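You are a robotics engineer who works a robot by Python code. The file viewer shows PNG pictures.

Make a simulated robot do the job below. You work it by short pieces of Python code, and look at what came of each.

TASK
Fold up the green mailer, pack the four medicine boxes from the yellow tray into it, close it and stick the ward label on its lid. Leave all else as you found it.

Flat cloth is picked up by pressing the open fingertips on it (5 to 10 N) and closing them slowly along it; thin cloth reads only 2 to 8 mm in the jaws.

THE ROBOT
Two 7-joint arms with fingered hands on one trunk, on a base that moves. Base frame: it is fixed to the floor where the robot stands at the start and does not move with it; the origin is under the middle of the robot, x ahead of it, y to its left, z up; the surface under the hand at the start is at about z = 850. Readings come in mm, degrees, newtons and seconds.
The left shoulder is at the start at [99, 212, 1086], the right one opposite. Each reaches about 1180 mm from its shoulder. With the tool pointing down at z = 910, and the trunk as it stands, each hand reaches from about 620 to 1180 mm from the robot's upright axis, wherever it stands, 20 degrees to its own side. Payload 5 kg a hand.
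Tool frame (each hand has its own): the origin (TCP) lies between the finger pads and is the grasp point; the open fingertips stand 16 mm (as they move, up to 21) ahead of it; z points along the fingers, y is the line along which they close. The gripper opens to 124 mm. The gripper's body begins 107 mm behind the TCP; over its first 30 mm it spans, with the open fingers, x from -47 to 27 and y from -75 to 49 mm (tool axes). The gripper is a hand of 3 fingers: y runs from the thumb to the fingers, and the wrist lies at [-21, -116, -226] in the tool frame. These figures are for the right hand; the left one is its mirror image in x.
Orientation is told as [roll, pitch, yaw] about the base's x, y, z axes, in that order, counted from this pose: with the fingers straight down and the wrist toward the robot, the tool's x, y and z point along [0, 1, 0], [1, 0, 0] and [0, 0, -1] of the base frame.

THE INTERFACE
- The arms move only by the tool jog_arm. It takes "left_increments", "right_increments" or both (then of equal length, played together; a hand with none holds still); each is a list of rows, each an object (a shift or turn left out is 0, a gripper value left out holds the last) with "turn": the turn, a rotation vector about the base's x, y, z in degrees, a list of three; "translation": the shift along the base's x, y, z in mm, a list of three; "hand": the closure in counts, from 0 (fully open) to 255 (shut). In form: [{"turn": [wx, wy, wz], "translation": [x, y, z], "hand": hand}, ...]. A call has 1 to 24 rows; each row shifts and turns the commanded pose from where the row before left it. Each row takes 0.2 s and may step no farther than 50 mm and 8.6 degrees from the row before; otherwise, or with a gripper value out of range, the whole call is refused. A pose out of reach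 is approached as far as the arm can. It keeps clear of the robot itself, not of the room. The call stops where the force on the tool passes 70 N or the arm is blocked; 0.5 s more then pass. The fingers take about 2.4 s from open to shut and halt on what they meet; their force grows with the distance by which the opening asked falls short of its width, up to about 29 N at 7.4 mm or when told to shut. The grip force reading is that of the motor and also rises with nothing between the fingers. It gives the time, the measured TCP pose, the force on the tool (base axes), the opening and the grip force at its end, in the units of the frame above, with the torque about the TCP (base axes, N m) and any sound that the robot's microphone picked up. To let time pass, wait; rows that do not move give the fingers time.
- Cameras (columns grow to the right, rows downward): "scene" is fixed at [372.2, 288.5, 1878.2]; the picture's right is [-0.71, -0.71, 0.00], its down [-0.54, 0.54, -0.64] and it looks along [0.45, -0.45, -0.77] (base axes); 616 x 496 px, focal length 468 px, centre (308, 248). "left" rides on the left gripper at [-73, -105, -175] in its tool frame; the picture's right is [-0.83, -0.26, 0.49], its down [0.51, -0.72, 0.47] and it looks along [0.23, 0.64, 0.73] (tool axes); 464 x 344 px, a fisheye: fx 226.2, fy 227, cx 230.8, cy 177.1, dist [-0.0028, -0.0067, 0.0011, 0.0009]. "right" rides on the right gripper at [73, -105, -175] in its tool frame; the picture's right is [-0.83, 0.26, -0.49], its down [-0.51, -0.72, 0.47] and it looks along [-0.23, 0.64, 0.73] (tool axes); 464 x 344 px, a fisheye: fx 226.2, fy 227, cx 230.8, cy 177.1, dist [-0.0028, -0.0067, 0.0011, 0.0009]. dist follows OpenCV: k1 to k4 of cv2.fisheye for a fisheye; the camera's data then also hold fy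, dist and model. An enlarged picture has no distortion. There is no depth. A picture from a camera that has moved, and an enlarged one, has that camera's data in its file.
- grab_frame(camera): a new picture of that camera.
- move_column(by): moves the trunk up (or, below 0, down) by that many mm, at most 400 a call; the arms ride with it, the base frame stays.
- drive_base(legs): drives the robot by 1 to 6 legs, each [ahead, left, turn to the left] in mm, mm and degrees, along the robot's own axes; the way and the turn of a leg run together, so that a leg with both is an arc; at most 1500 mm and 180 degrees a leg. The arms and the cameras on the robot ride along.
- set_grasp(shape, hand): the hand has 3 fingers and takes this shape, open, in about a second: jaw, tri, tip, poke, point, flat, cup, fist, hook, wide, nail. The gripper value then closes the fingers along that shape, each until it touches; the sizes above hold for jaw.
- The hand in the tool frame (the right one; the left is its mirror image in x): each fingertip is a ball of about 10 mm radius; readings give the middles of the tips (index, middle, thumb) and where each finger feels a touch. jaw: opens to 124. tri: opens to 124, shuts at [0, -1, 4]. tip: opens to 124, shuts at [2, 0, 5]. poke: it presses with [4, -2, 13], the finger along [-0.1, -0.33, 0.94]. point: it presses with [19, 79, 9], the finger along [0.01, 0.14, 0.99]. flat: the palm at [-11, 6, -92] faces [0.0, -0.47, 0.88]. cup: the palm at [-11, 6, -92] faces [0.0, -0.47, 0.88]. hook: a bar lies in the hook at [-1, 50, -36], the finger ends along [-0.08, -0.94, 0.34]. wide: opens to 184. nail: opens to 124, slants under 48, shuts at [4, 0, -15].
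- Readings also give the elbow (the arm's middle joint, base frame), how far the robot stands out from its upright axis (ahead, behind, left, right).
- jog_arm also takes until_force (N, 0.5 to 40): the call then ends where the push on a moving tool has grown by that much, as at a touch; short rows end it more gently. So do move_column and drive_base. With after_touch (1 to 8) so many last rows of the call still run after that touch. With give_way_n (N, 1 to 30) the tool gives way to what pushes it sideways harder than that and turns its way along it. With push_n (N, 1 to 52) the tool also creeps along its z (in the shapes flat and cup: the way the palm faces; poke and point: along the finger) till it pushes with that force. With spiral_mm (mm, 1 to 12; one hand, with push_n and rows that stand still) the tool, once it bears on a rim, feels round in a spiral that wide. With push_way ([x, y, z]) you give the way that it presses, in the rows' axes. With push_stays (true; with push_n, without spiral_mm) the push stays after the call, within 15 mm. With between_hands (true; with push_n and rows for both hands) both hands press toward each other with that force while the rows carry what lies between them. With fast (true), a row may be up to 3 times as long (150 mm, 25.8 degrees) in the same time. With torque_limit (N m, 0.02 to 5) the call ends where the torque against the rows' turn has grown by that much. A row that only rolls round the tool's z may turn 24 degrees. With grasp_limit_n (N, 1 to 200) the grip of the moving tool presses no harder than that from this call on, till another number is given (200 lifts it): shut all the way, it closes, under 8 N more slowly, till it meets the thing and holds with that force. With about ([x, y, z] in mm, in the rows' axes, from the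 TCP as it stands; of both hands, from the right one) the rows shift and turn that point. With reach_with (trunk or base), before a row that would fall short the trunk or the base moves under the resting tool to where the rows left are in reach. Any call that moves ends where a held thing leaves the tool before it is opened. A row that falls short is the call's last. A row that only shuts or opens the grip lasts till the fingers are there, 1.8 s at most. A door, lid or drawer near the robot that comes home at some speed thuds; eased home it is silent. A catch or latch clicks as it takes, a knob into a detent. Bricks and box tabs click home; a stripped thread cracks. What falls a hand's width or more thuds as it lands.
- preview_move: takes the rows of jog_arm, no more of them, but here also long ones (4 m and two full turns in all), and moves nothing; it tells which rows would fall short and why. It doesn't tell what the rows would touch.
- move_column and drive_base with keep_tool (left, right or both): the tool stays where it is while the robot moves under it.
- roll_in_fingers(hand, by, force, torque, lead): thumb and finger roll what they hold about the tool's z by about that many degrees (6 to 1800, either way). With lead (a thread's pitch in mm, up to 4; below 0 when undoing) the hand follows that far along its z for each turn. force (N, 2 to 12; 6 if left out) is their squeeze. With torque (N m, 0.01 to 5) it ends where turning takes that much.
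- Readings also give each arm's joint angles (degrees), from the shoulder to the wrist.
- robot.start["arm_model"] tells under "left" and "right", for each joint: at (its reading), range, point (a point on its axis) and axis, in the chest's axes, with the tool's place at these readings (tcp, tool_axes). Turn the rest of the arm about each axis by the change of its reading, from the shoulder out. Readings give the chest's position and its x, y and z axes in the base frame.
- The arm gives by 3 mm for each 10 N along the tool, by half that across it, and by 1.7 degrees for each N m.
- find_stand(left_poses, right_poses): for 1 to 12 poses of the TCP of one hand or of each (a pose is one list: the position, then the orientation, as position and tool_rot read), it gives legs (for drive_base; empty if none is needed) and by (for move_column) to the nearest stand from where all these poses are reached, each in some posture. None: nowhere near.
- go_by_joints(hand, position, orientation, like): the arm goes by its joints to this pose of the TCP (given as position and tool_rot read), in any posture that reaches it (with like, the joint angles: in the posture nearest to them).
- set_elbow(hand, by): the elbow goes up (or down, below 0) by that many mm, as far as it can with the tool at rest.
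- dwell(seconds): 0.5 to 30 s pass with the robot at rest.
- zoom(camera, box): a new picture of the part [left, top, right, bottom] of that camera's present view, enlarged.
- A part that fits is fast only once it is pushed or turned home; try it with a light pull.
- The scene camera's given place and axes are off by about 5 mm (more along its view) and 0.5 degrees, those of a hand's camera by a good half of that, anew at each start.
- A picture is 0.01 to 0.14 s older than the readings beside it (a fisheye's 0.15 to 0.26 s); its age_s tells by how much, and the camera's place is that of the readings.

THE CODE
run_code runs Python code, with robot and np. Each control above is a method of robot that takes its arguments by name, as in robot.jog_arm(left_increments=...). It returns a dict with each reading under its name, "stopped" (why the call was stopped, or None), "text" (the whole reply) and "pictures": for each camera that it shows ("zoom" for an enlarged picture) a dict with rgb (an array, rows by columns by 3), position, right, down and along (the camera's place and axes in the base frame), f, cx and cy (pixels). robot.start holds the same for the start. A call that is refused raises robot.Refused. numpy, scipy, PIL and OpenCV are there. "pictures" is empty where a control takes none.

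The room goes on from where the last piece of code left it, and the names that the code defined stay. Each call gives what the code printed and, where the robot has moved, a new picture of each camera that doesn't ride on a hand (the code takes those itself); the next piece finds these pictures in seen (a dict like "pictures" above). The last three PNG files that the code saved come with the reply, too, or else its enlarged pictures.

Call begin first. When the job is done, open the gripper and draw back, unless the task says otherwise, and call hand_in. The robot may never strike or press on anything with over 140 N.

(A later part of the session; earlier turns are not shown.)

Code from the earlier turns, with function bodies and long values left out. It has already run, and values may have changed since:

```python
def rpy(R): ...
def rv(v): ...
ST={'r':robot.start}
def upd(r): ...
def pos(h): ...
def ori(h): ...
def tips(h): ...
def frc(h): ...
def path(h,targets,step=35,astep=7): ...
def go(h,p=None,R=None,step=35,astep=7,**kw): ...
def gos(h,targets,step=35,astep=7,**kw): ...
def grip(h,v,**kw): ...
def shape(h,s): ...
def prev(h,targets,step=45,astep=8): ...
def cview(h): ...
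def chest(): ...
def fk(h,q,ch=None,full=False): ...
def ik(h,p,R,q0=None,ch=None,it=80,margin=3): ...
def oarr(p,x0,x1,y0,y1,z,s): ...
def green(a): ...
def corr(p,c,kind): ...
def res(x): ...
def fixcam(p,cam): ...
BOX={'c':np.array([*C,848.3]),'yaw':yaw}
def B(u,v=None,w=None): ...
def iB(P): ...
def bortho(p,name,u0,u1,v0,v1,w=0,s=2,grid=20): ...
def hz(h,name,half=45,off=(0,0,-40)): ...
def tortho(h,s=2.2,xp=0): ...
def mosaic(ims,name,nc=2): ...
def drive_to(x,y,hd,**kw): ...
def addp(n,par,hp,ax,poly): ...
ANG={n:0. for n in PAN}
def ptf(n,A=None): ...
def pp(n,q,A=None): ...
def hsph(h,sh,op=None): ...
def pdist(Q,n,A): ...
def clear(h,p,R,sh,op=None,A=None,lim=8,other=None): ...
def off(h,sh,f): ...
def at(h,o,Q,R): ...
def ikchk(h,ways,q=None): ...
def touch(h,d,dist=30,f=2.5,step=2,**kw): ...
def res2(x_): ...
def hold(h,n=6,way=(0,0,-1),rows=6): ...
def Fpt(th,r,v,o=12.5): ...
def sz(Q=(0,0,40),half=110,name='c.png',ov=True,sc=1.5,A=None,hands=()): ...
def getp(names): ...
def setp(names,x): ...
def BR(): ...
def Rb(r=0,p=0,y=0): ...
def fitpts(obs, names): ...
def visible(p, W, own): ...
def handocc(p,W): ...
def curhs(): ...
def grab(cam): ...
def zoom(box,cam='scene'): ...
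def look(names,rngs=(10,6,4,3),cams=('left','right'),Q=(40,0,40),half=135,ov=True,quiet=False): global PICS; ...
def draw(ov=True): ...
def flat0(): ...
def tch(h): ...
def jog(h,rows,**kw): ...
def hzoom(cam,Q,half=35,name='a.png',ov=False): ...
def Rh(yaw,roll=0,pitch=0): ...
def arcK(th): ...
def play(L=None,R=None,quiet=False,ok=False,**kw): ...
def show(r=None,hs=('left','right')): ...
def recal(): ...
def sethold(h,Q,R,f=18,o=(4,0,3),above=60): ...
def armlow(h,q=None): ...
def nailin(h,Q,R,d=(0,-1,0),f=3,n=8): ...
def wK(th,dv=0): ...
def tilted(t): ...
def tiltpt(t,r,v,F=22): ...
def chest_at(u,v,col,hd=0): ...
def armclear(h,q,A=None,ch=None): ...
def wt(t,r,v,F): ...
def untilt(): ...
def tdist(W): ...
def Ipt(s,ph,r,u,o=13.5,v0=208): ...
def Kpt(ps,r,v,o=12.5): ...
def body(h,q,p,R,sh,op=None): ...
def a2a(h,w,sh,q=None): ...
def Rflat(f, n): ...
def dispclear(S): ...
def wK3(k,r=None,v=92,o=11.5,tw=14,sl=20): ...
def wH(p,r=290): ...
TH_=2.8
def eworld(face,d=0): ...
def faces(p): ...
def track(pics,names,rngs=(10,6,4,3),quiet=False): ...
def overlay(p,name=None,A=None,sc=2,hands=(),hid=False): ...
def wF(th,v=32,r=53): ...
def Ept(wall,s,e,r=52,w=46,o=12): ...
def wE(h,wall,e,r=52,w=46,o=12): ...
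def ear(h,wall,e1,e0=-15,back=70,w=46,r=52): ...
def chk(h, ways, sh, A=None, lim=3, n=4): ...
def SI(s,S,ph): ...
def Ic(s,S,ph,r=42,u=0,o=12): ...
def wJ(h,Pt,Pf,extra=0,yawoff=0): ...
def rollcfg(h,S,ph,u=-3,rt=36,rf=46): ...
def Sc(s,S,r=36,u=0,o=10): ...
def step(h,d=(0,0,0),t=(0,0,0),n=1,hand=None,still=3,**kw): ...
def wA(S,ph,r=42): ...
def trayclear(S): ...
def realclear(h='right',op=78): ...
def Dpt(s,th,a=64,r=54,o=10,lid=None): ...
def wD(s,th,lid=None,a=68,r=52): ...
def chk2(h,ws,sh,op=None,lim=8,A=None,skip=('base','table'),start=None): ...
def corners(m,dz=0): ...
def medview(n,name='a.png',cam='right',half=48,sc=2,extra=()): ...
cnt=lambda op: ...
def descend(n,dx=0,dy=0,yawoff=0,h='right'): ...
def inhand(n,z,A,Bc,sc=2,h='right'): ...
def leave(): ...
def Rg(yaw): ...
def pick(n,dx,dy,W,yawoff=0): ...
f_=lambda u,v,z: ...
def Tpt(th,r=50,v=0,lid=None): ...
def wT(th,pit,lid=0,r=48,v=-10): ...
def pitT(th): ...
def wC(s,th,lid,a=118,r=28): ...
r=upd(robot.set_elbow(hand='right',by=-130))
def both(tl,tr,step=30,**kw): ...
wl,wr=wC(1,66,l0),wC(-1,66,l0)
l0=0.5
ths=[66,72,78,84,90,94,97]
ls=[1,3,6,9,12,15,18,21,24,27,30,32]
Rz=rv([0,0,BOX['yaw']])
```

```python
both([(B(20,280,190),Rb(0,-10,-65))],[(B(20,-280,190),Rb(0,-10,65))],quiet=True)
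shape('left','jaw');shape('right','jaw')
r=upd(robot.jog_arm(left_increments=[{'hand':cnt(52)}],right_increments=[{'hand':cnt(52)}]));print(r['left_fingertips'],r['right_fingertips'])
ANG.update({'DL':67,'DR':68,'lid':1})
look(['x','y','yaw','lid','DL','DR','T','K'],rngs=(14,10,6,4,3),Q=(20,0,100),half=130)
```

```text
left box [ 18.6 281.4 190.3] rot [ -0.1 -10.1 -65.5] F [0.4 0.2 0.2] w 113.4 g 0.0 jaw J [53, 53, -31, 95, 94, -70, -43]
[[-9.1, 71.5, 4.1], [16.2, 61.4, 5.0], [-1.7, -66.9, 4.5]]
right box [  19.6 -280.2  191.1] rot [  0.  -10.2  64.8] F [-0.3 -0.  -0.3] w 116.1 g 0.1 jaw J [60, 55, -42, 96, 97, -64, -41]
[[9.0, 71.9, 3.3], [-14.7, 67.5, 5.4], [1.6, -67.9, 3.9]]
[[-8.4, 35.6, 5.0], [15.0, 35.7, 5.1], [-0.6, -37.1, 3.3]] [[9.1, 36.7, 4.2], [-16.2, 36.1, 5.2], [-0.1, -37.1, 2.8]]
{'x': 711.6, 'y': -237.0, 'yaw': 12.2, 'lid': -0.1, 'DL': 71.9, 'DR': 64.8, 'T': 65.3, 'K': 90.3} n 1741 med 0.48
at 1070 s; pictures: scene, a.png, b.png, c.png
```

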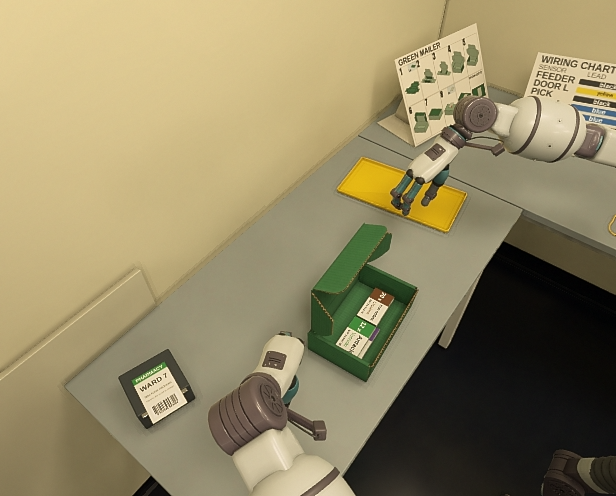

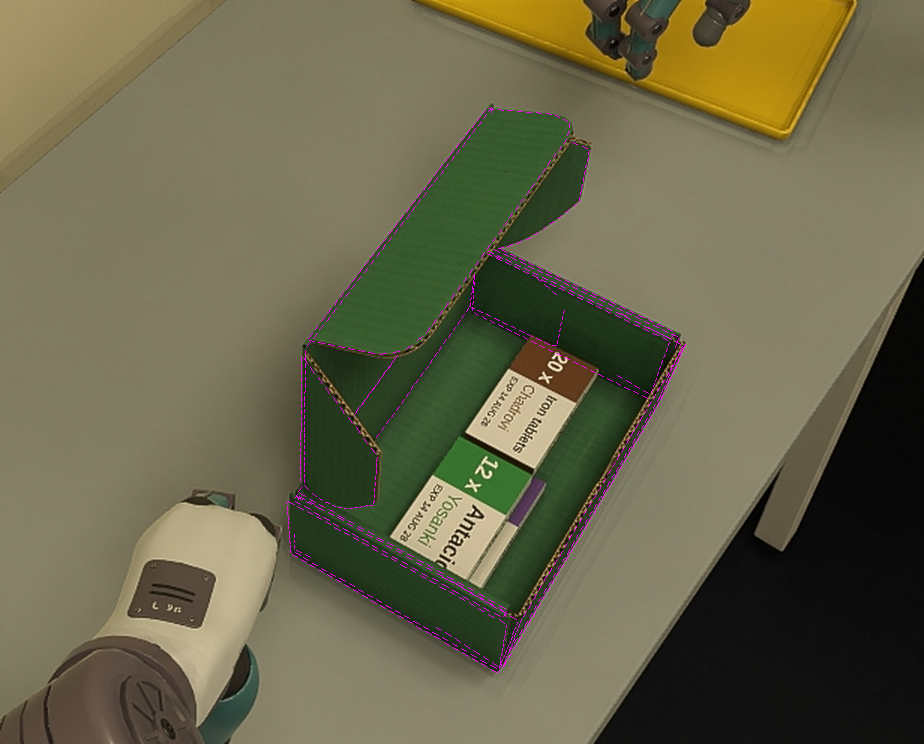

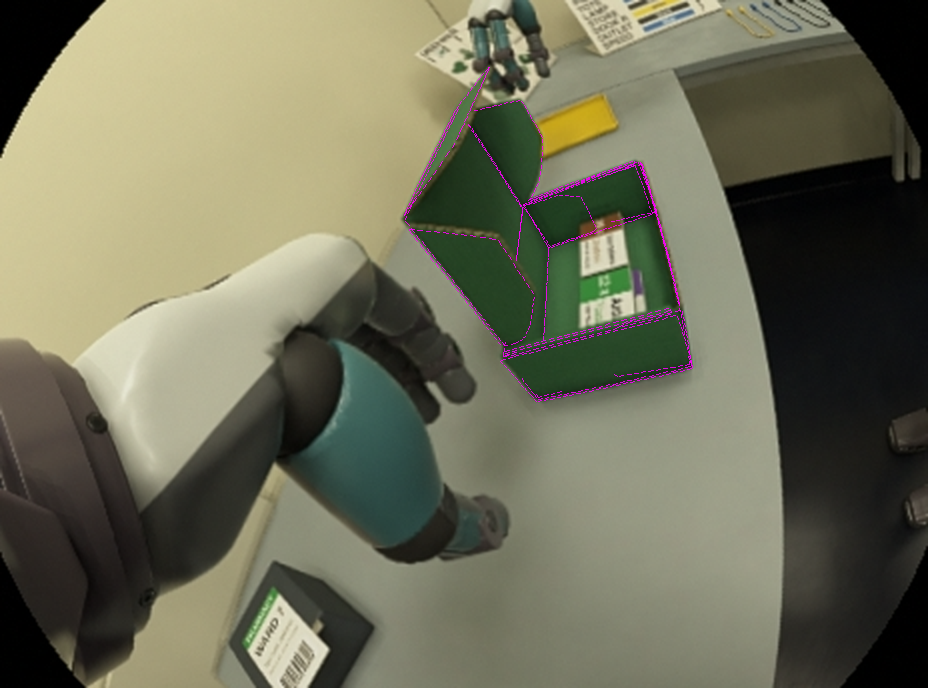

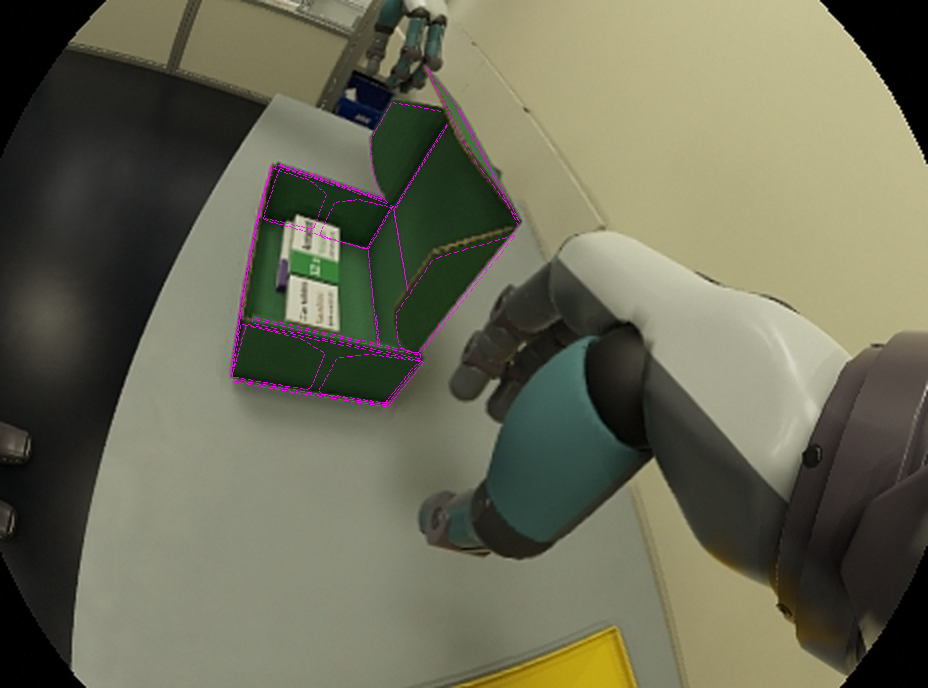

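```python
def wK(s,lid,th=97,a=116,d=30,out=0,back=0,tilt=6,da=0):
    h='left' if s>0 else 'right';m=np.array([-s,1,1.])
    tI=np.array([8.8,36,4.6])*m;tT=np.array([0,-37.1,3.0])*m;sep=np.linalg.norm(tI-tT)
    n='DL' if s>0 else 'DR';A={n:th,'lid':0,'K':90}
    Pt=pp(n,(157+a+da,s*(115+d),-TH_-10.3),A)
    uI=79.5+TH_+9.8
    du=uI-Pt[0]
    best=None
    for yaw in np.arange(20,80,0.25):
        Rl_=rv([s*-tilt,0,0])@rv([0,0,-s*yaw])@np.array([[0,1,0],[1,0,0],[0,0,-1.]])
        e=abs((Rl_@(tI-tT))[0]-du)
        if best is None or e<best[0]: best=(e,Rl_,yaw)
    Rl_=best[1];p=Pt+np.array([back,s*out,0])-Rl_@tT
    R0,t0=ptf('lid',{'lid':0,'K':90});R1,t1=ptf('lid',{'lid':lid});Rd=R1@R0.T
    p=Rd@(p-t0)+t1
    return (B(p),rv([0,0,BOX['yaw']])@Rd@Rl_)
for s,h in ((1,'left'),(-1,'right')):
    q=None
    for l,out,back in [(0,50,5),(0,15,4),(0,0,0),(20,0,0),(40,0,0),(55,0,0),(66,0,0)]:
        w=wK(s,l,out=out,back=back);q,e1,e2=ik(h,w[0],w[1],q)
        A={'DL':97 if out==0 else 68,'DR':97 if out==0 else 68,'lid':l}
        w2=wK(-s,l,out=out,back=back)
        print(h,l,iB(w[0]).round(),np.round(q).astype(int),round(e1,1),clear(h,w[0],w[1],'jaw',52,A=A,lim=6,other=('right' if s>0 else 'left',w2[0],w2[1],'jaw',52)))
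print(np.round(rpy(rv([0,0,-BOX['yaw']])@wK(-1,0)[1]),1),np.round(rpy(rv([0,0,-BOX['yaw']])@wK(1,0)[1]),1))
```

```text
left 0 [ 78. 146. 198.] [ 68  44 -49  96  74 -64  -6] 0.0 {}
left 0 [ 77. 111. 198.] [ 72  43 -55  96  73 -62  -2] 0.0 {'lid:ixT': 5.9, 'DL:th2': 0.1, 'DL:th3': -0.4, 'DL:thT': -0.2}
left 0 [ 73.  96. 198.] [ 73  43 -58  97  73 -60   1] 0.0 {'lid:ix2': 4.4, 'lid:ix3': 3.2, 'lid:ixT': 1.9, 'T:th1': 4.7, 'T:ix2': 5.8, 'DL:th2': 3.6, 'DL:th3': 1.8, 'DL:thT': 0.1}
left 20 [ 31.  96. 188.] [ 63  51 -56 114  49 -47  10] 0.0 {'lid:ix2': 4.4, 'lid:ix3': 3.2, 'lid:ixT': 1.9, 'T:th1': 4.7, 'T:ix2': 5.8, 'DL:th2': 3.6, 'DL:th3': 1.8, 'DL:thT': 0.1}
left 40 [ -4.  96. 165.] [ 45  52 -50 122  15 -35  19] 0.0 {'lid:ix2': 4.4, 'lid:ix3': 3.2, 'lid:ixT': 1.9, 'T:th1': 4.7, 'T:ix2': 5.8, 'DL:th2': 3.6, 'DL:th3': 1.8, 'DL:thT': 0.1}
left 55 [-24.  96. 141.] [ 28  47 -39 123 -12 -24  23] 0.0 {'lid:ix2': 4.4, 'lid:ix3': 3.2, 'lid:ixT': 1.9, 'T:th1': 4.7, 'T:ix2': 5.8, 'DL:th2': 3.6, 'DL:th3': 1.8, 'DL:thT': 0.1}
left 66 [-35.  96. 120.] [ 15  37 -28 119 -30 -10  22] 0.0 {'lid:ix2': 4.4, 'lid:ix3': 3.2, 'lid:ixT': 1.9, 'T:th1': 4.7, 'T:ix2': 5.8, 'DL:th2': 3.6, 'DL:th3': 1.8, 'DL:thT': 0.1}
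right 0 [  78. -146.  198.] [ 72  43 -55  94  76 -62  -7] 0.0 {}
right 0 [  77. -111.  198.] [ 74  41 -58  94  75 -61  -3] 0.0 {'lid:ixT': 5.9, 'DR:th2': 0.1, 'DR:th3': -0.4, 'DR:thT': -0.2}
right 0 [ 73. -96. 198.] [ 75  41 -60  95  74 -60  -1] 0.0 {'lid:ix2': 4.4, 'lid:ix3': 3.2, 'lid:ixT': 1.9, 'T:th1': 4.7, 'T:ix2': 5.8, 'DR:th2': 3.6, 'DR:th3': 1.8, 'DR:thT': 0.1}
right 20 [ 31. -96. 188.] [ 65  48 -58 112  50 -46   8] 0.0 {'lid:ix2': 4.4, 'lid:ix3': 3.2, 'lid:ixT': 1.9, 'T:th1': 4.7, 'T:ix2': 5.8, 'DR:th2': 3.6, 'DR:th3': 1.8, 'DR:thT': 0.1}
right 40 [ -4. -96. 165.] [ 48  50 -52 121  18 -34  16] 0.0 {'lid:ix2': 4.4, 'lid:ix3': 3.2, 'lid:ixT': 1.9, 'T:th1': 4.7, 'T:ix2': 5.8, 'DR:th2': 3.6, 'DR:th3': 1.8, 'DR:thT': 0.1}
right 55 [-24. -96. 141.] [ 30  45 -41 121  -8 -22  19] 0.0 {'lid:ix2': 4.4, 'lid:ix3': 3.2, 'lid:ixT': 1.9, 'T:th1': 4.7, 'T:ix2': 5.8, 'DR:th2': 3.6, 'DR:th3': 1.8, 'DR:thT': 0.1}
right 66 [-35. -96. 120.] [ 17  36 -30 118 -25  -9  18] 0.0 {'lid:ix2': 4.4, 'lid:ix3': 3.2, 'lid:ixT': 1.9, 'T:th1': 4.7, 'T:ix2': 5.8, 'DR:th2': 3.6, 'DR:th3': 1.8, 'DR:thT': 0.1}
[ 3.9 -4.6 46.6] [ -3.9  -4.6 -46.6]
at 1070 s; pictures: none, as the robot has not moved
```

```python
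a1=[wK(1,0,out=75,back=8),wK(1,0,out=26,back=6)];a2=[wK(-1,0,out=75,back=8),wK(-1,0,out=26,back=6)]
print(chk2('left',a1,'jaw',52),chk2('right',a2,'jaw',52))
both(a1,a2,quiet=True)
look(['x','y','yaw','lid'],Q=(20,0,100),half=130)
st=[(20,5),(16,4.5),(12,4),(9,3),(6,2),(4,1.5),(2,1),(0,0.5)]
play(L=[wK(1,0,out=o,back=b) for o,b in st],R=[wK(-1,0,out=o,back=b) for o,b in st]);print(tch('left'),tch('right'))
ANG.update({'DL':95,'DR':95})
look(['x','y','yaw','lid','DL','DR'],Q=(20,0,100),half=130)
Rz=rv([0,0,BOX['yaw']]);print(frc('left')@Rz,frc('right')@Rz)
```

```text
{'lid:ixT': 7.8} {'lid:ixT': 7.8}
{'x': 712.2, 'y': -236.1, 'yaw': 12.1, 'lid': 0.2} n 1249 med 0.47
left box [ 74.5  97.4 197.9] rot [ -3.7  -4.2 -46.8] F [-0.2  1.7 -0.2] w 53.0 g 0.0 jaw J [64, 37, -43, 97, 66, -70, -4]
right box [ 74.  -96.9 198.5] rot [ 3.8 -4.3 46.3] F [-0.2 -1.7 -0.1] w 53.7 g 0.1 jaw J [71, 38, -53, 95, 71, -65, -2]
[None, None, array([ 48.9, 115.5, 191.1])] [None, None, array([  48.3, -116.3,  192.6])]
{'x': 712.0, 'y': -236.8, 'yaw': 12.0, 'lid': 0.3, 'DL': 91.1, 'DR': 96.5} n 1045 med 0.46
[0.1 2.7 0.2] [ 0.8 -2.2 -0.5]
at 1076 s; pictures: scene, a.png, b.png, c.png
```

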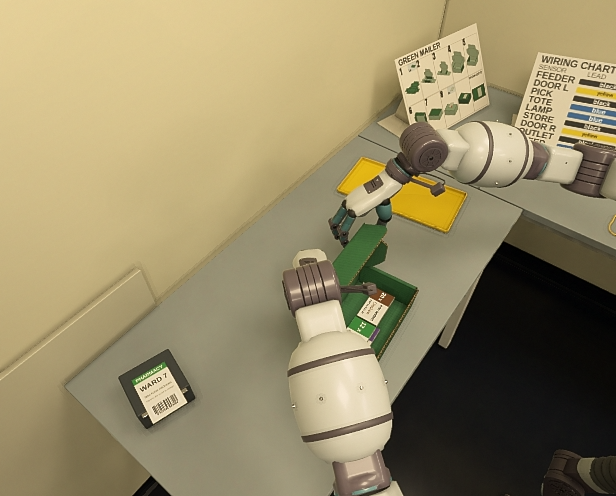

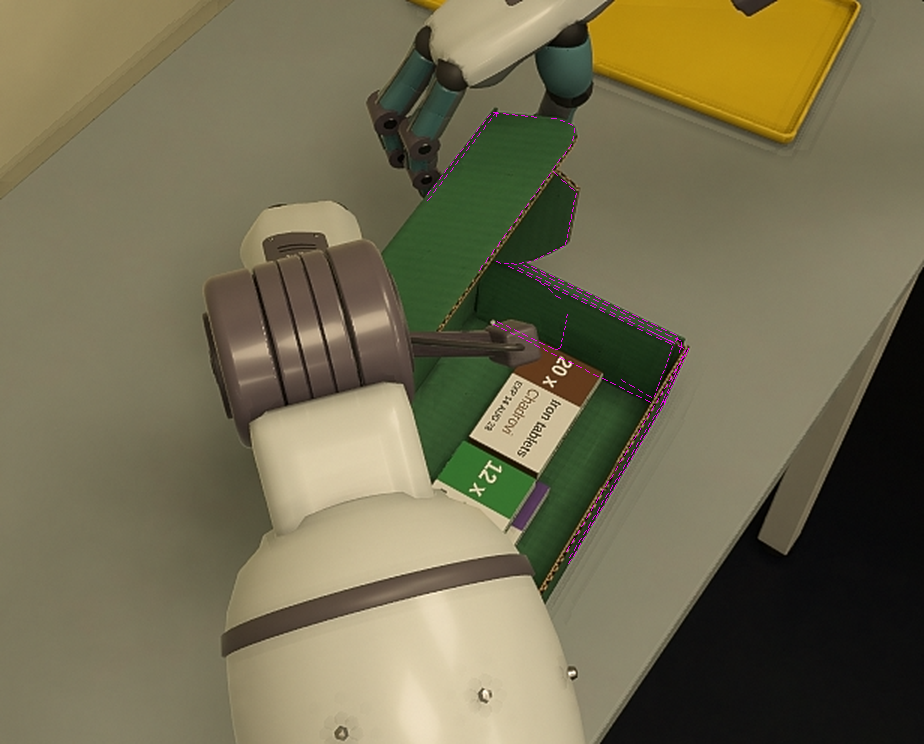

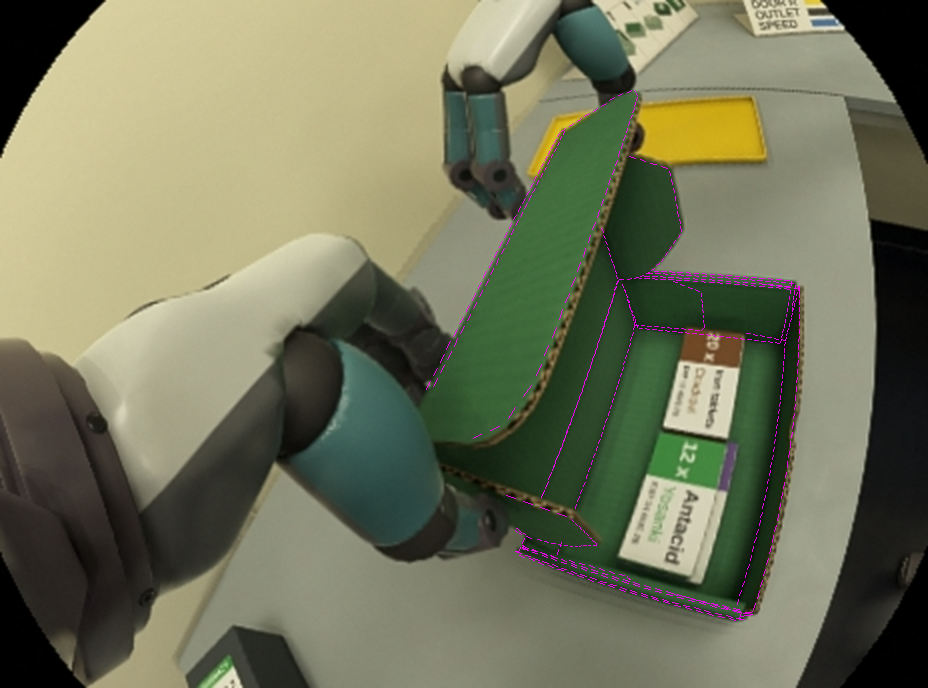

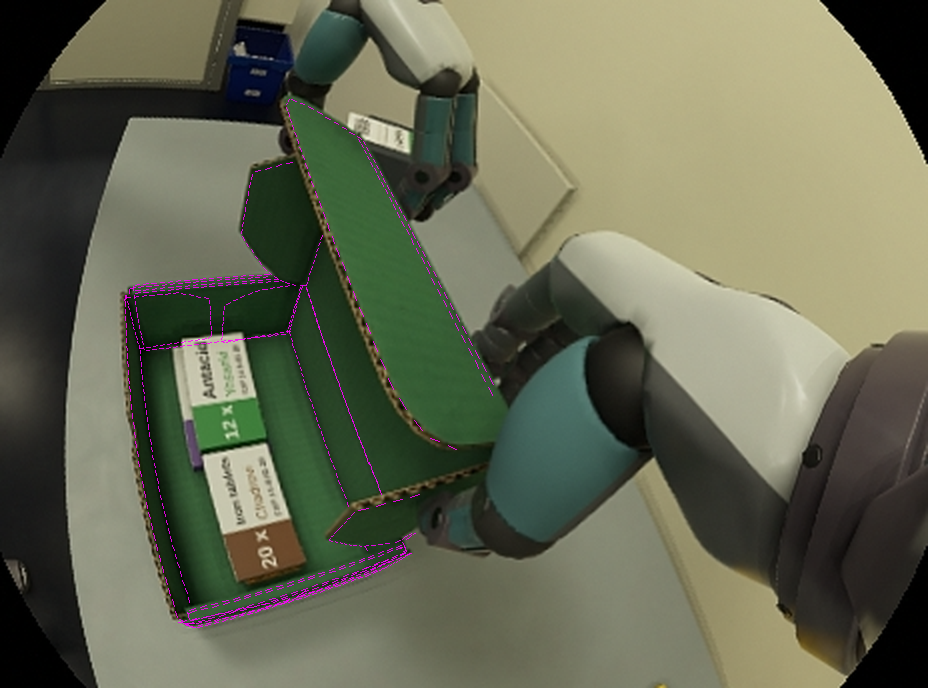

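```python
def swing(ls,ol=-1.5,orr=-0.5,back=-0.5,da=0,**kw):
    return play(L=[wK(1,l,out=ol,back=back,da=da) for l in ls],R=[wK(-1,l,out=orr,back=back,da=da) for l in ls],**kw)
swing([0,2,5,8,11,14,17,20,23,26],da=-0.5);print(tch('left'),tch('right'))
ANG.update({'DL':95,'DR':96,'lid':25})
look(['x','y','yaw','lid','DL','DR','K'],Q=(20,0,100),half=130)
Rz=rv([0,0,BOX['yaw']]);print(frc('left')@Rz,frc('right')@Rz)
```

```text
left box [ 19.5  94.5 182. ] rot [ 16.1 -22.  -51.5] F [1.4 1.7 1. ] w 53.5 g 0.0 jaw J [48, 45, -40, 117, 42, -50, 1]
right box [ 19.4 -94.5 183.2] rot [-16.2 -22.2  51.6] F [ 0.7 -1.8  2.2] w 54.0 g 0.0 jaw J [56, 47, -50, 116, 42, -45, 6]
[array([ 28.4,  62.1, 185.3]), None, array([ -0.3, 112.3, 166. ])] [array([ 28.8, -62. , 187.4]), None, array([  -0.2, -111.5,  165.4])]
{'x': 701.9, 'y': -239.3, 'yaw': 11.9, 'lid': 18.4, 'DL': 97.1, 'DR': 97.8, 'K': 91.0} n 1098 med 0.59
[-0.2  1.   1.3] [-0.1 -1.6  1.9]
at 1079 s; pictures: scene, a.png, b.png, c.png
```

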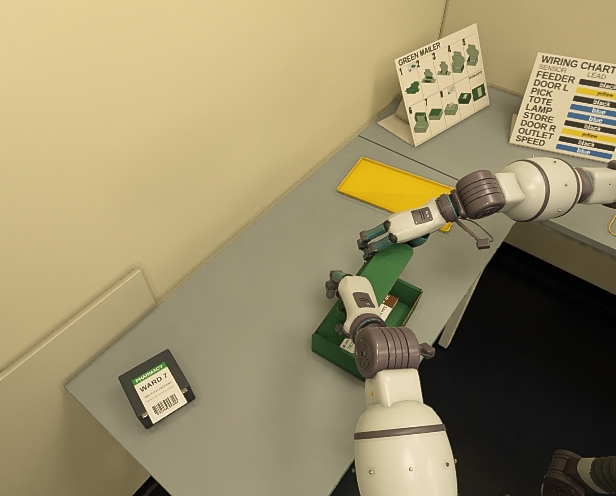

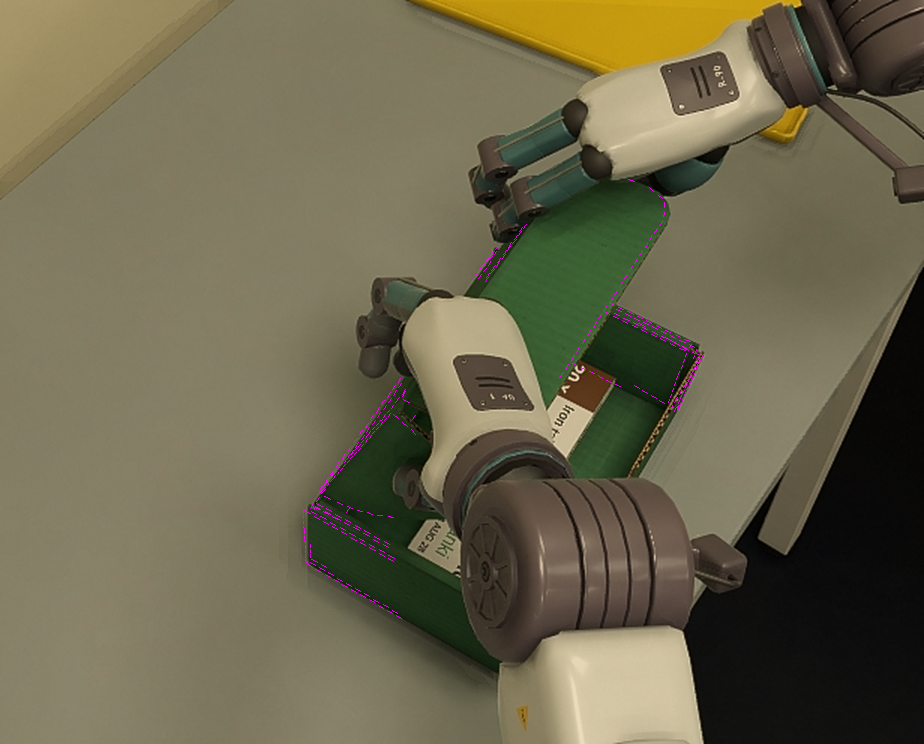

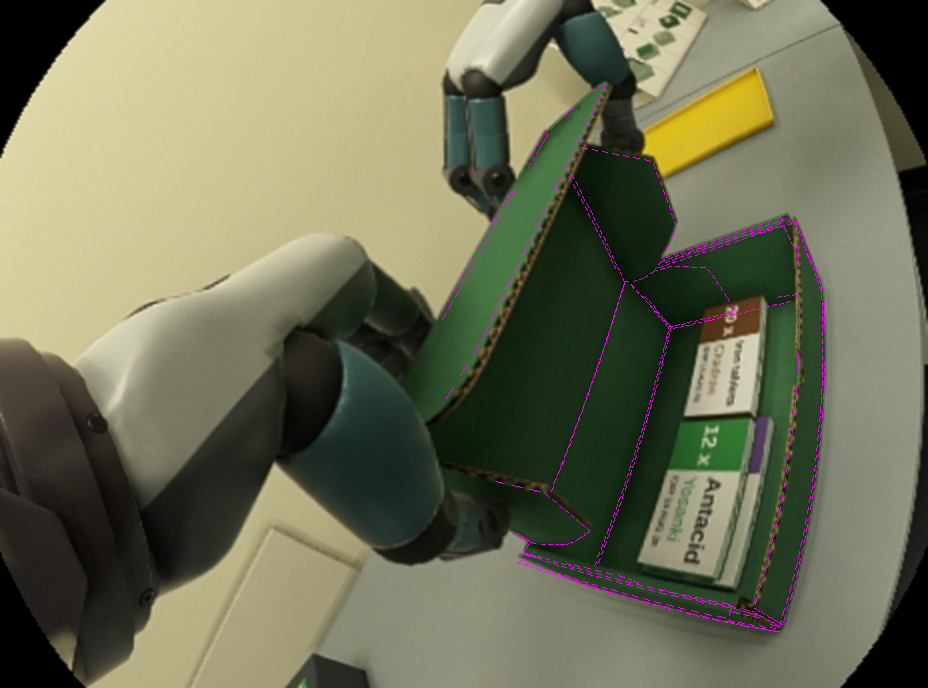

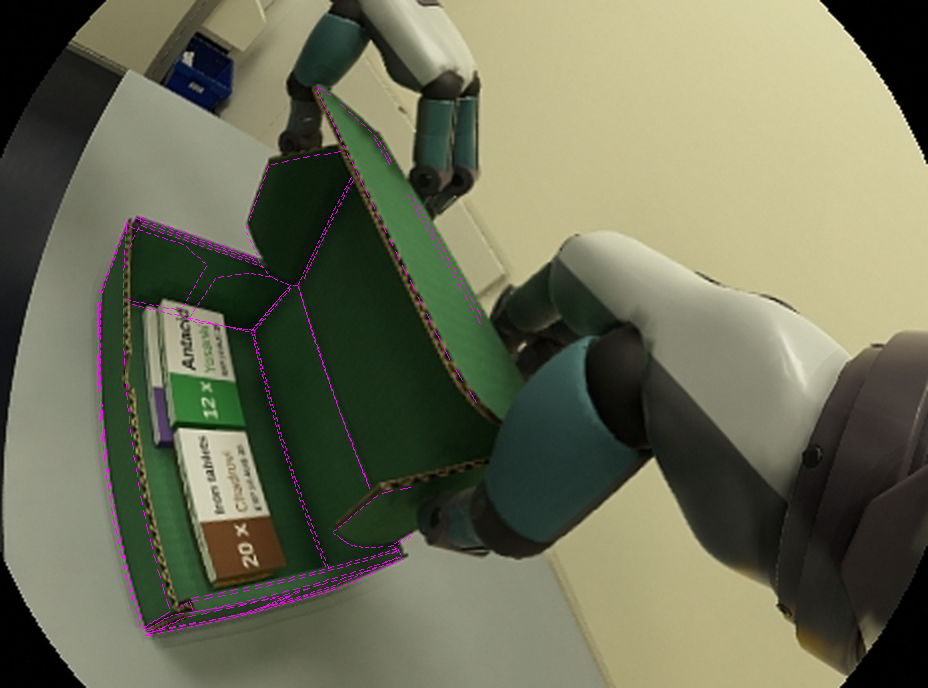

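```python
def swing2(D,n,frac=0.6,shrink=0.0,**kw):
    Hh=B(pp('K',(157,0,-1.4)));ax=rv([0,0,BOX['yaw']])@np.array([0,-1.,0]);W={}
    for h in('left','right'):
        p,R=pos(h),ori(h);c=p+R@np.array([0,0,4.]);W[h]=[]
        for i in range(1,n+1):
            t=i/n;rad=c-Hh;rad_=rad-ax*(rad@ax);ci=Hh+rv(ax*D*t)@(rad-rad_/np.linalg.norm(rad_)*shrink*t);Ri=rv(ax*D*t*frac)@R
            W[h].append((ci-Ri@np.array([0,0,4.]),Ri))
    return play(L=W['left'],R=W['right'],**kw)
swing2(18,8,shrink=1.5);print(tch('left'),tch('right'))
ANG['lid']+=16
look(['x','y','yaw','lid','DL','DR','K'],rngs=(14,10,6,4,3),Q=(20,0,100),half=130)
Rz=rv([0,0,BOX['yaw']]);print(frc('left')@Rz,frc('right')@Rz)
```

```text
left box [  1.8  94.6 160.9] rot [ 25.4 -28.6 -55.3] F [0.5 2.3 1.5] w 52.8 g 0.0 jaw J [37, 46, -37, 123, 26, -40, 3]
right box [  2.3 -94.8 161.7] rot [-25.7 -28.5  55.7] F [-0.2 -1.9  2.6] w 52.6 g 0.0 jaw J [45, 48, -47, 122, 24, -38, 10]
[array([ 10.5,  62.9, 166.6]), None, array([-13.6, 111.9, 142. ])] [array([ 11. , -62.1, 166.3]), None, array([ -12.2, -112.5,  141.3])]
{'x': 698.5, 'y': -240.8, 'yaw': 11.9, 'lid': 34.6, 'DL': 98.0, 'DR': 97.6, 'K': 91.6} n 1139 med 0.6
[0.6 1.7 0.5] [ 0.3 -2.1  2.2]
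at 1081 s; pictures: scene, a.png, b.png, c.png
```

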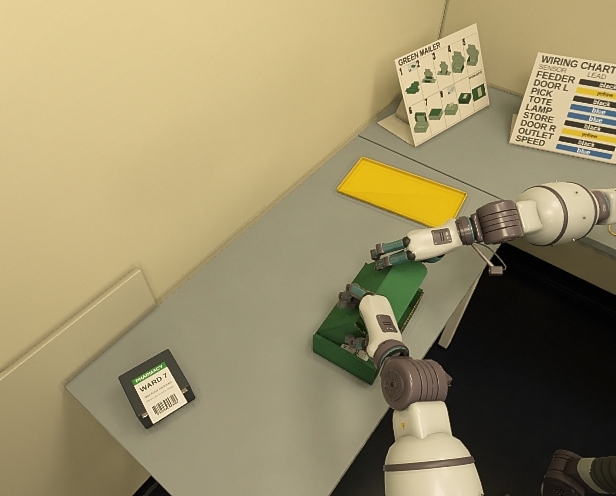

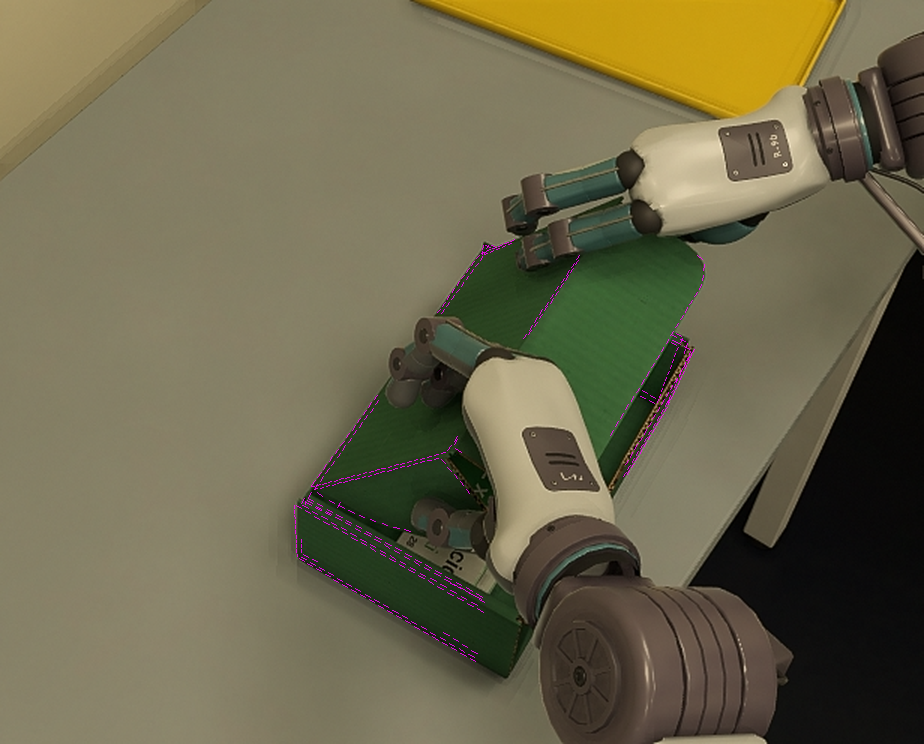

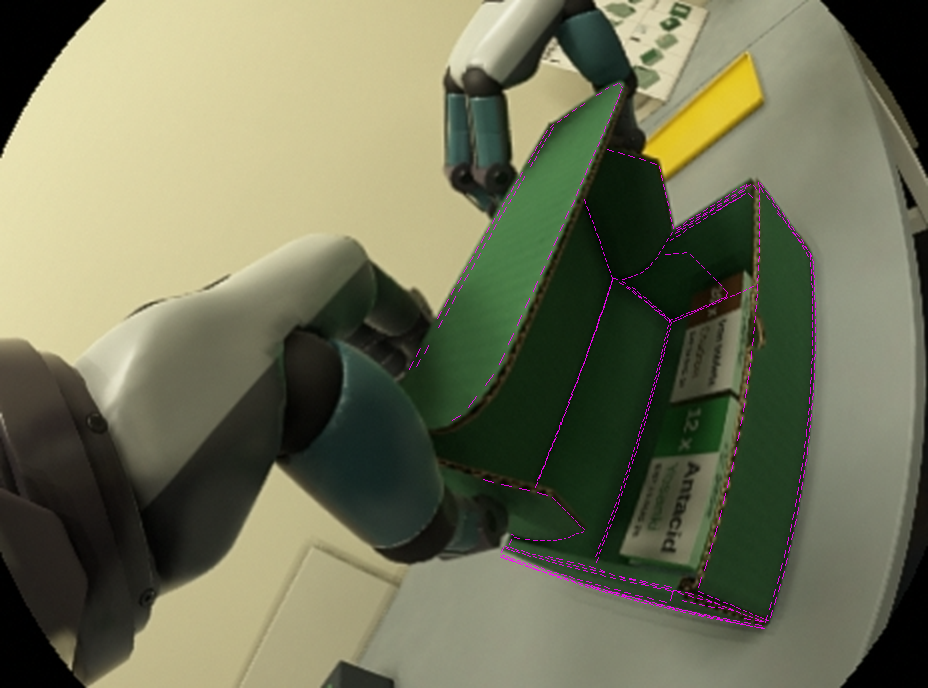

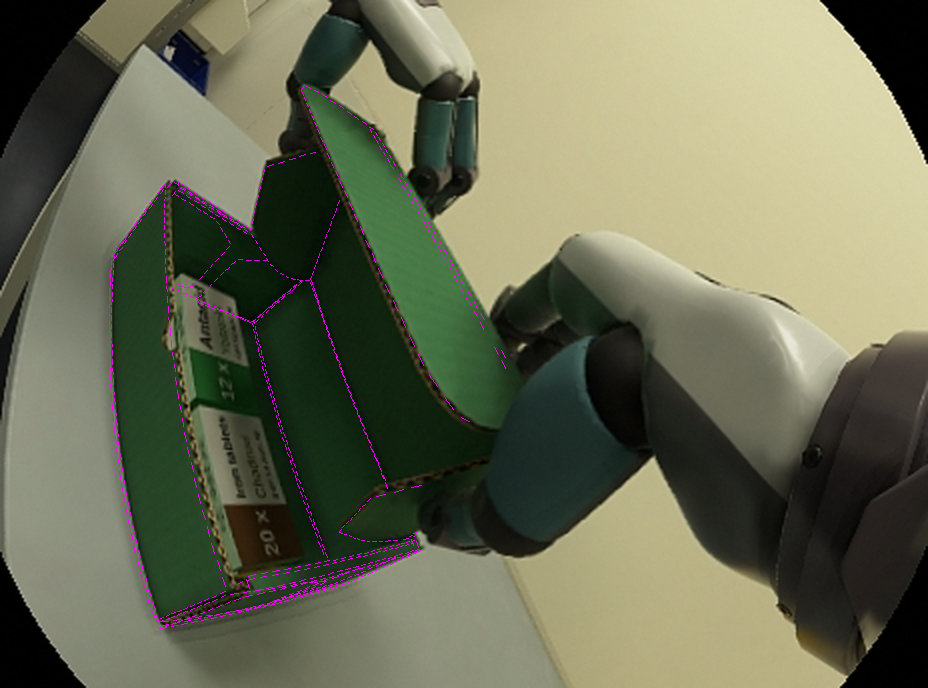

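```python
swing2(23,9,frac=0.55,shrink=0);print(tch('left'),tch('right'))
ANG['lid']+=22
look(['x','y','yaw','lid','DL','DR','K'],rngs=(14,10,6,4,3),Q=(20,0,100),half=130)
Rz=rv([0,0,BOX['yaw']]);print(frc('left')@Rz,frc('right')@Rz,iB(tips('left')),iB(tips('right')))
```

```text
left box [-22.1  95.3 127.4] rot [ 38.2 -35.4 -61.8] F [-0.8  0.9  2.4] w 53.0 g 0.0 jaw J [22, 42, -31, 124, 8, -27, 2]
right box [-22.4 -93.5 128. ] rot [-38.7 -35.2  62.6] F [ 0.4 -1.4  1.8] w 53.5 g 0.3 jaw J [29, 45, -39, 123, 3, -26, 10]
[array([-13.6,  63.5, 134.3]), None, array([-34. , 112. , 104.9])] [array([-14.3, -60.5, 133.1]), None, array([ -34.2, -110.4,  105.1])]
{'x': 694.0, 'y': -241.2, 'yaw': 12.4, 'lid': 56.3, 'DL': 95.3, 'DR': 97.6, 'K': 91.8} n 1111 med 0.69
[0.4 1.2 1. ] [ 0.6 -1.9  1.7] [[ -5.2  62.8 139.9]
 [  7.7  78.9 151.7]
 [-28.8 121.4 102.7]] [[  -4.8  -62.   140.7]
 [   6.9  -78.4  153.8]
 [ -31.6 -120.3  104.8]]
at 1084 s; pictures: scene, a.png, b.png, c.png
```

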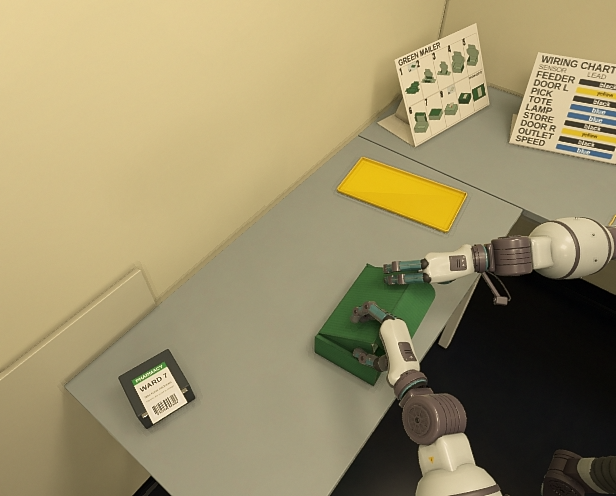

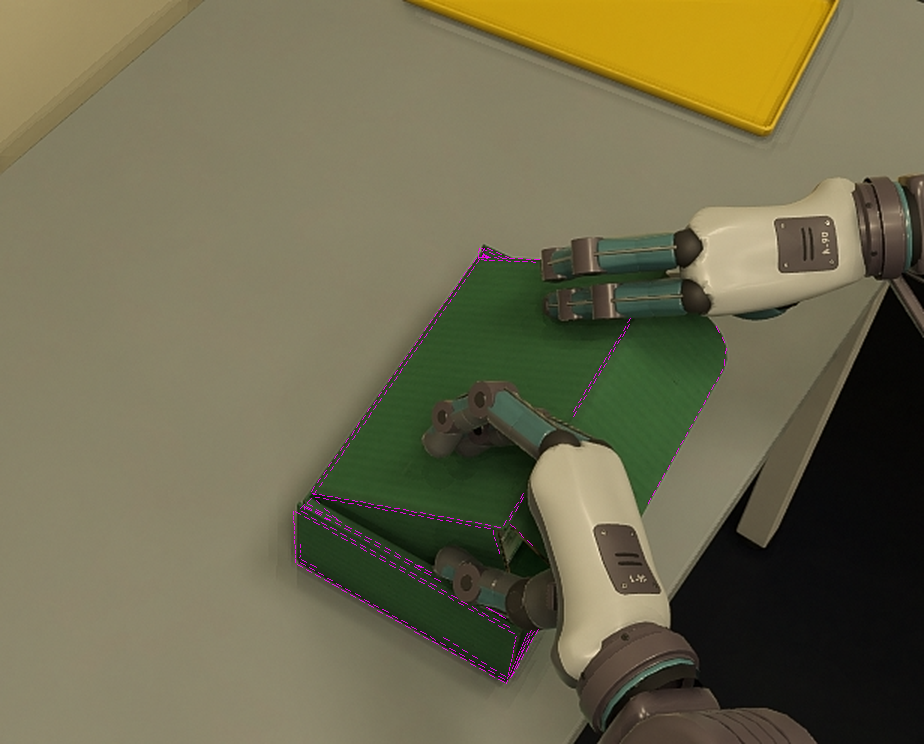

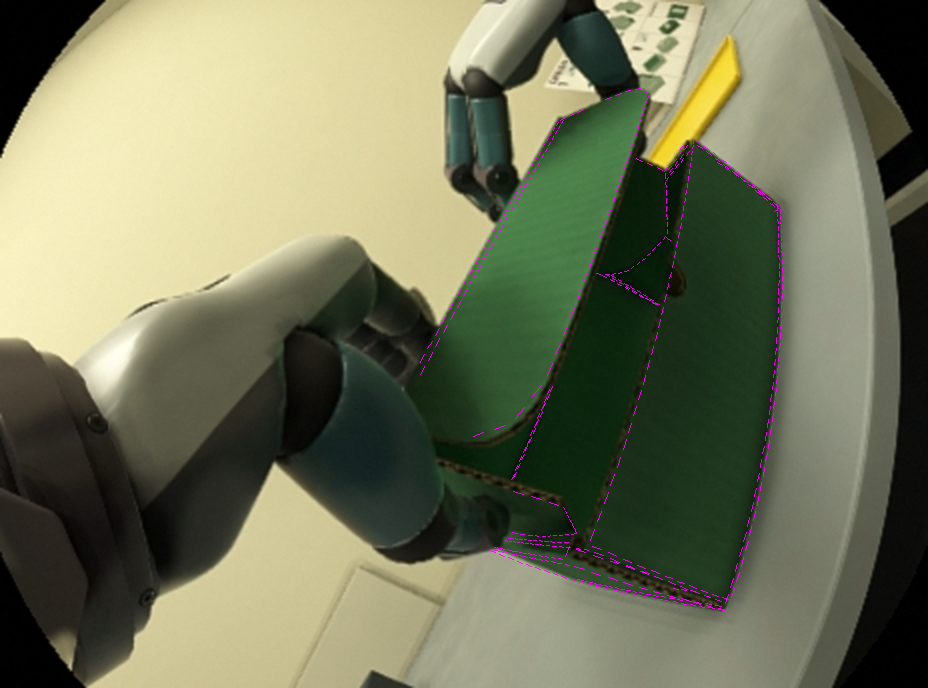

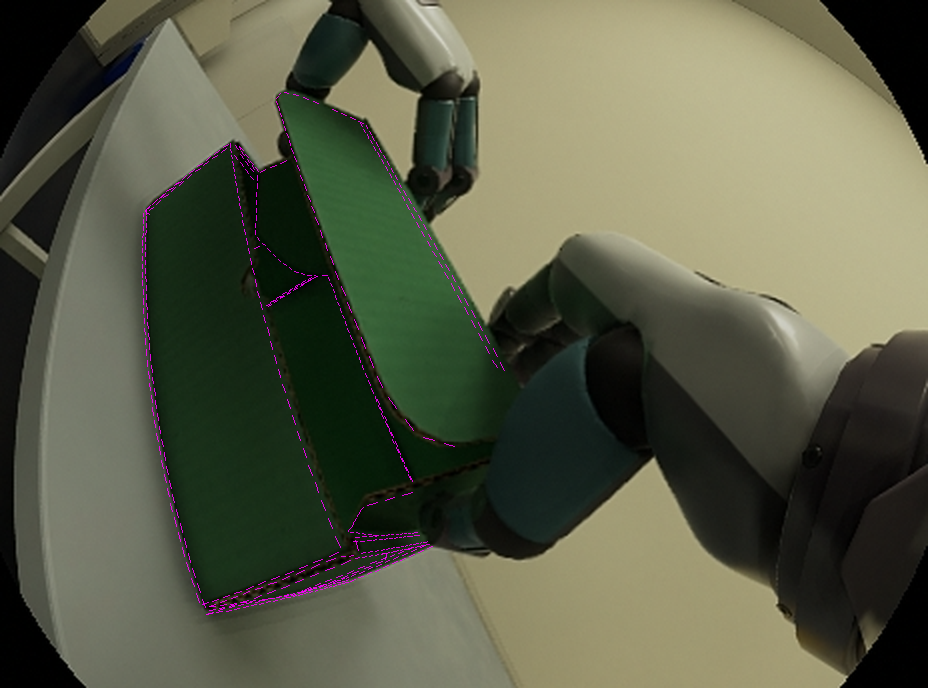

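```python
Rz=rv([0,0,BOX['yaw']])
pl,pr_=pos('left'),pos('right')
play(L=[(pl+Rz@[0,d,0],ori('left')) for d in (3,6,10,15,20,25,28)],R=[(pr_-Rz@[0,d,0],ori('right')) for d in (3,6,10,15,20,25,28)]);print(tch('left'),tch('right'))
ANG.update({'DL':88,'DR':89})
look(['x','y','yaw','lid'],Q=(20,0,100),half=130)
swing2(17,7,frac=0.3,shrink=0);print(tch('left'),tch('right'))
ANG['lid']+=16
look(['x','y','yaw','lid','T','K'],rngs=(14,10,6,4,3),Q=(0,0,80),half=110)
print(frc('left')@Rz,frc('right')@Rz,iB(tips('left')),iB(tips('right')))
```

```text
left box [-17.5 122.8 126.6] rot [ 38.1 -35.3 -62.2] F [ 0.9 -1.1  1.8] w 53.5 g 0.1 jaw J [21, 46, -30, 124, 10, -24, 3]
right box [ -19.5 -122.7  128.6] rot [-38.7 -35.1  62. ] F [-1.2  0.6  1.3] w 53.0 g 0.1 jaw J [28, 48, -38, 123, 4, -23, 11]
[array([ -8.7,  91.4, 133.1]), None, None] [array([-10.8, -90.5, 135.7]), None, None]
{'x': 693.3, 'y': -241.5, 'yaw': 12.2, 'lid': 56.2} n 1165 med 0.71
left box [-26.9 122.9  98. ] rot [ 43.6 -37.4 -65.5] F [0.  0.5 1.3] w 53.2 g 0.0 jaw J [15, 42, -27, 121, 3, -17, 1]
right box [ -29.6 -121.7   98.4] rot [-44.2 -37.3  65.6] F [ 0.7 -0.1  1.5] w 52.7 g 0.0 jaw J [20, 44, -33, 120, -4, -16, 10]
[array([-16.7,  90.5, 103.1]), None, None] [array([-19.7, -89.3, 103.7]), None, None]
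{'x': 694.0, 'y': -241.7, 'yaw': 12.5, 'lid': 73.2, 'T': 65.5, 'K': 91.9} n 918 med 0.74
[ 0.6 -0.   0.5] [1.  0.5 1.4] [[-15.   90.1 110.7]
 [ -3.6 107.  123.7]
 [-35.6 149.6  71.8]] [[ -19.9  -90.   111. ]
 [  -6.9 -107.2  124.8]
 [ -41.1 -149.3   73. ]]
at 1089 s; pictures: scene, a.png, b.png, c.png
```

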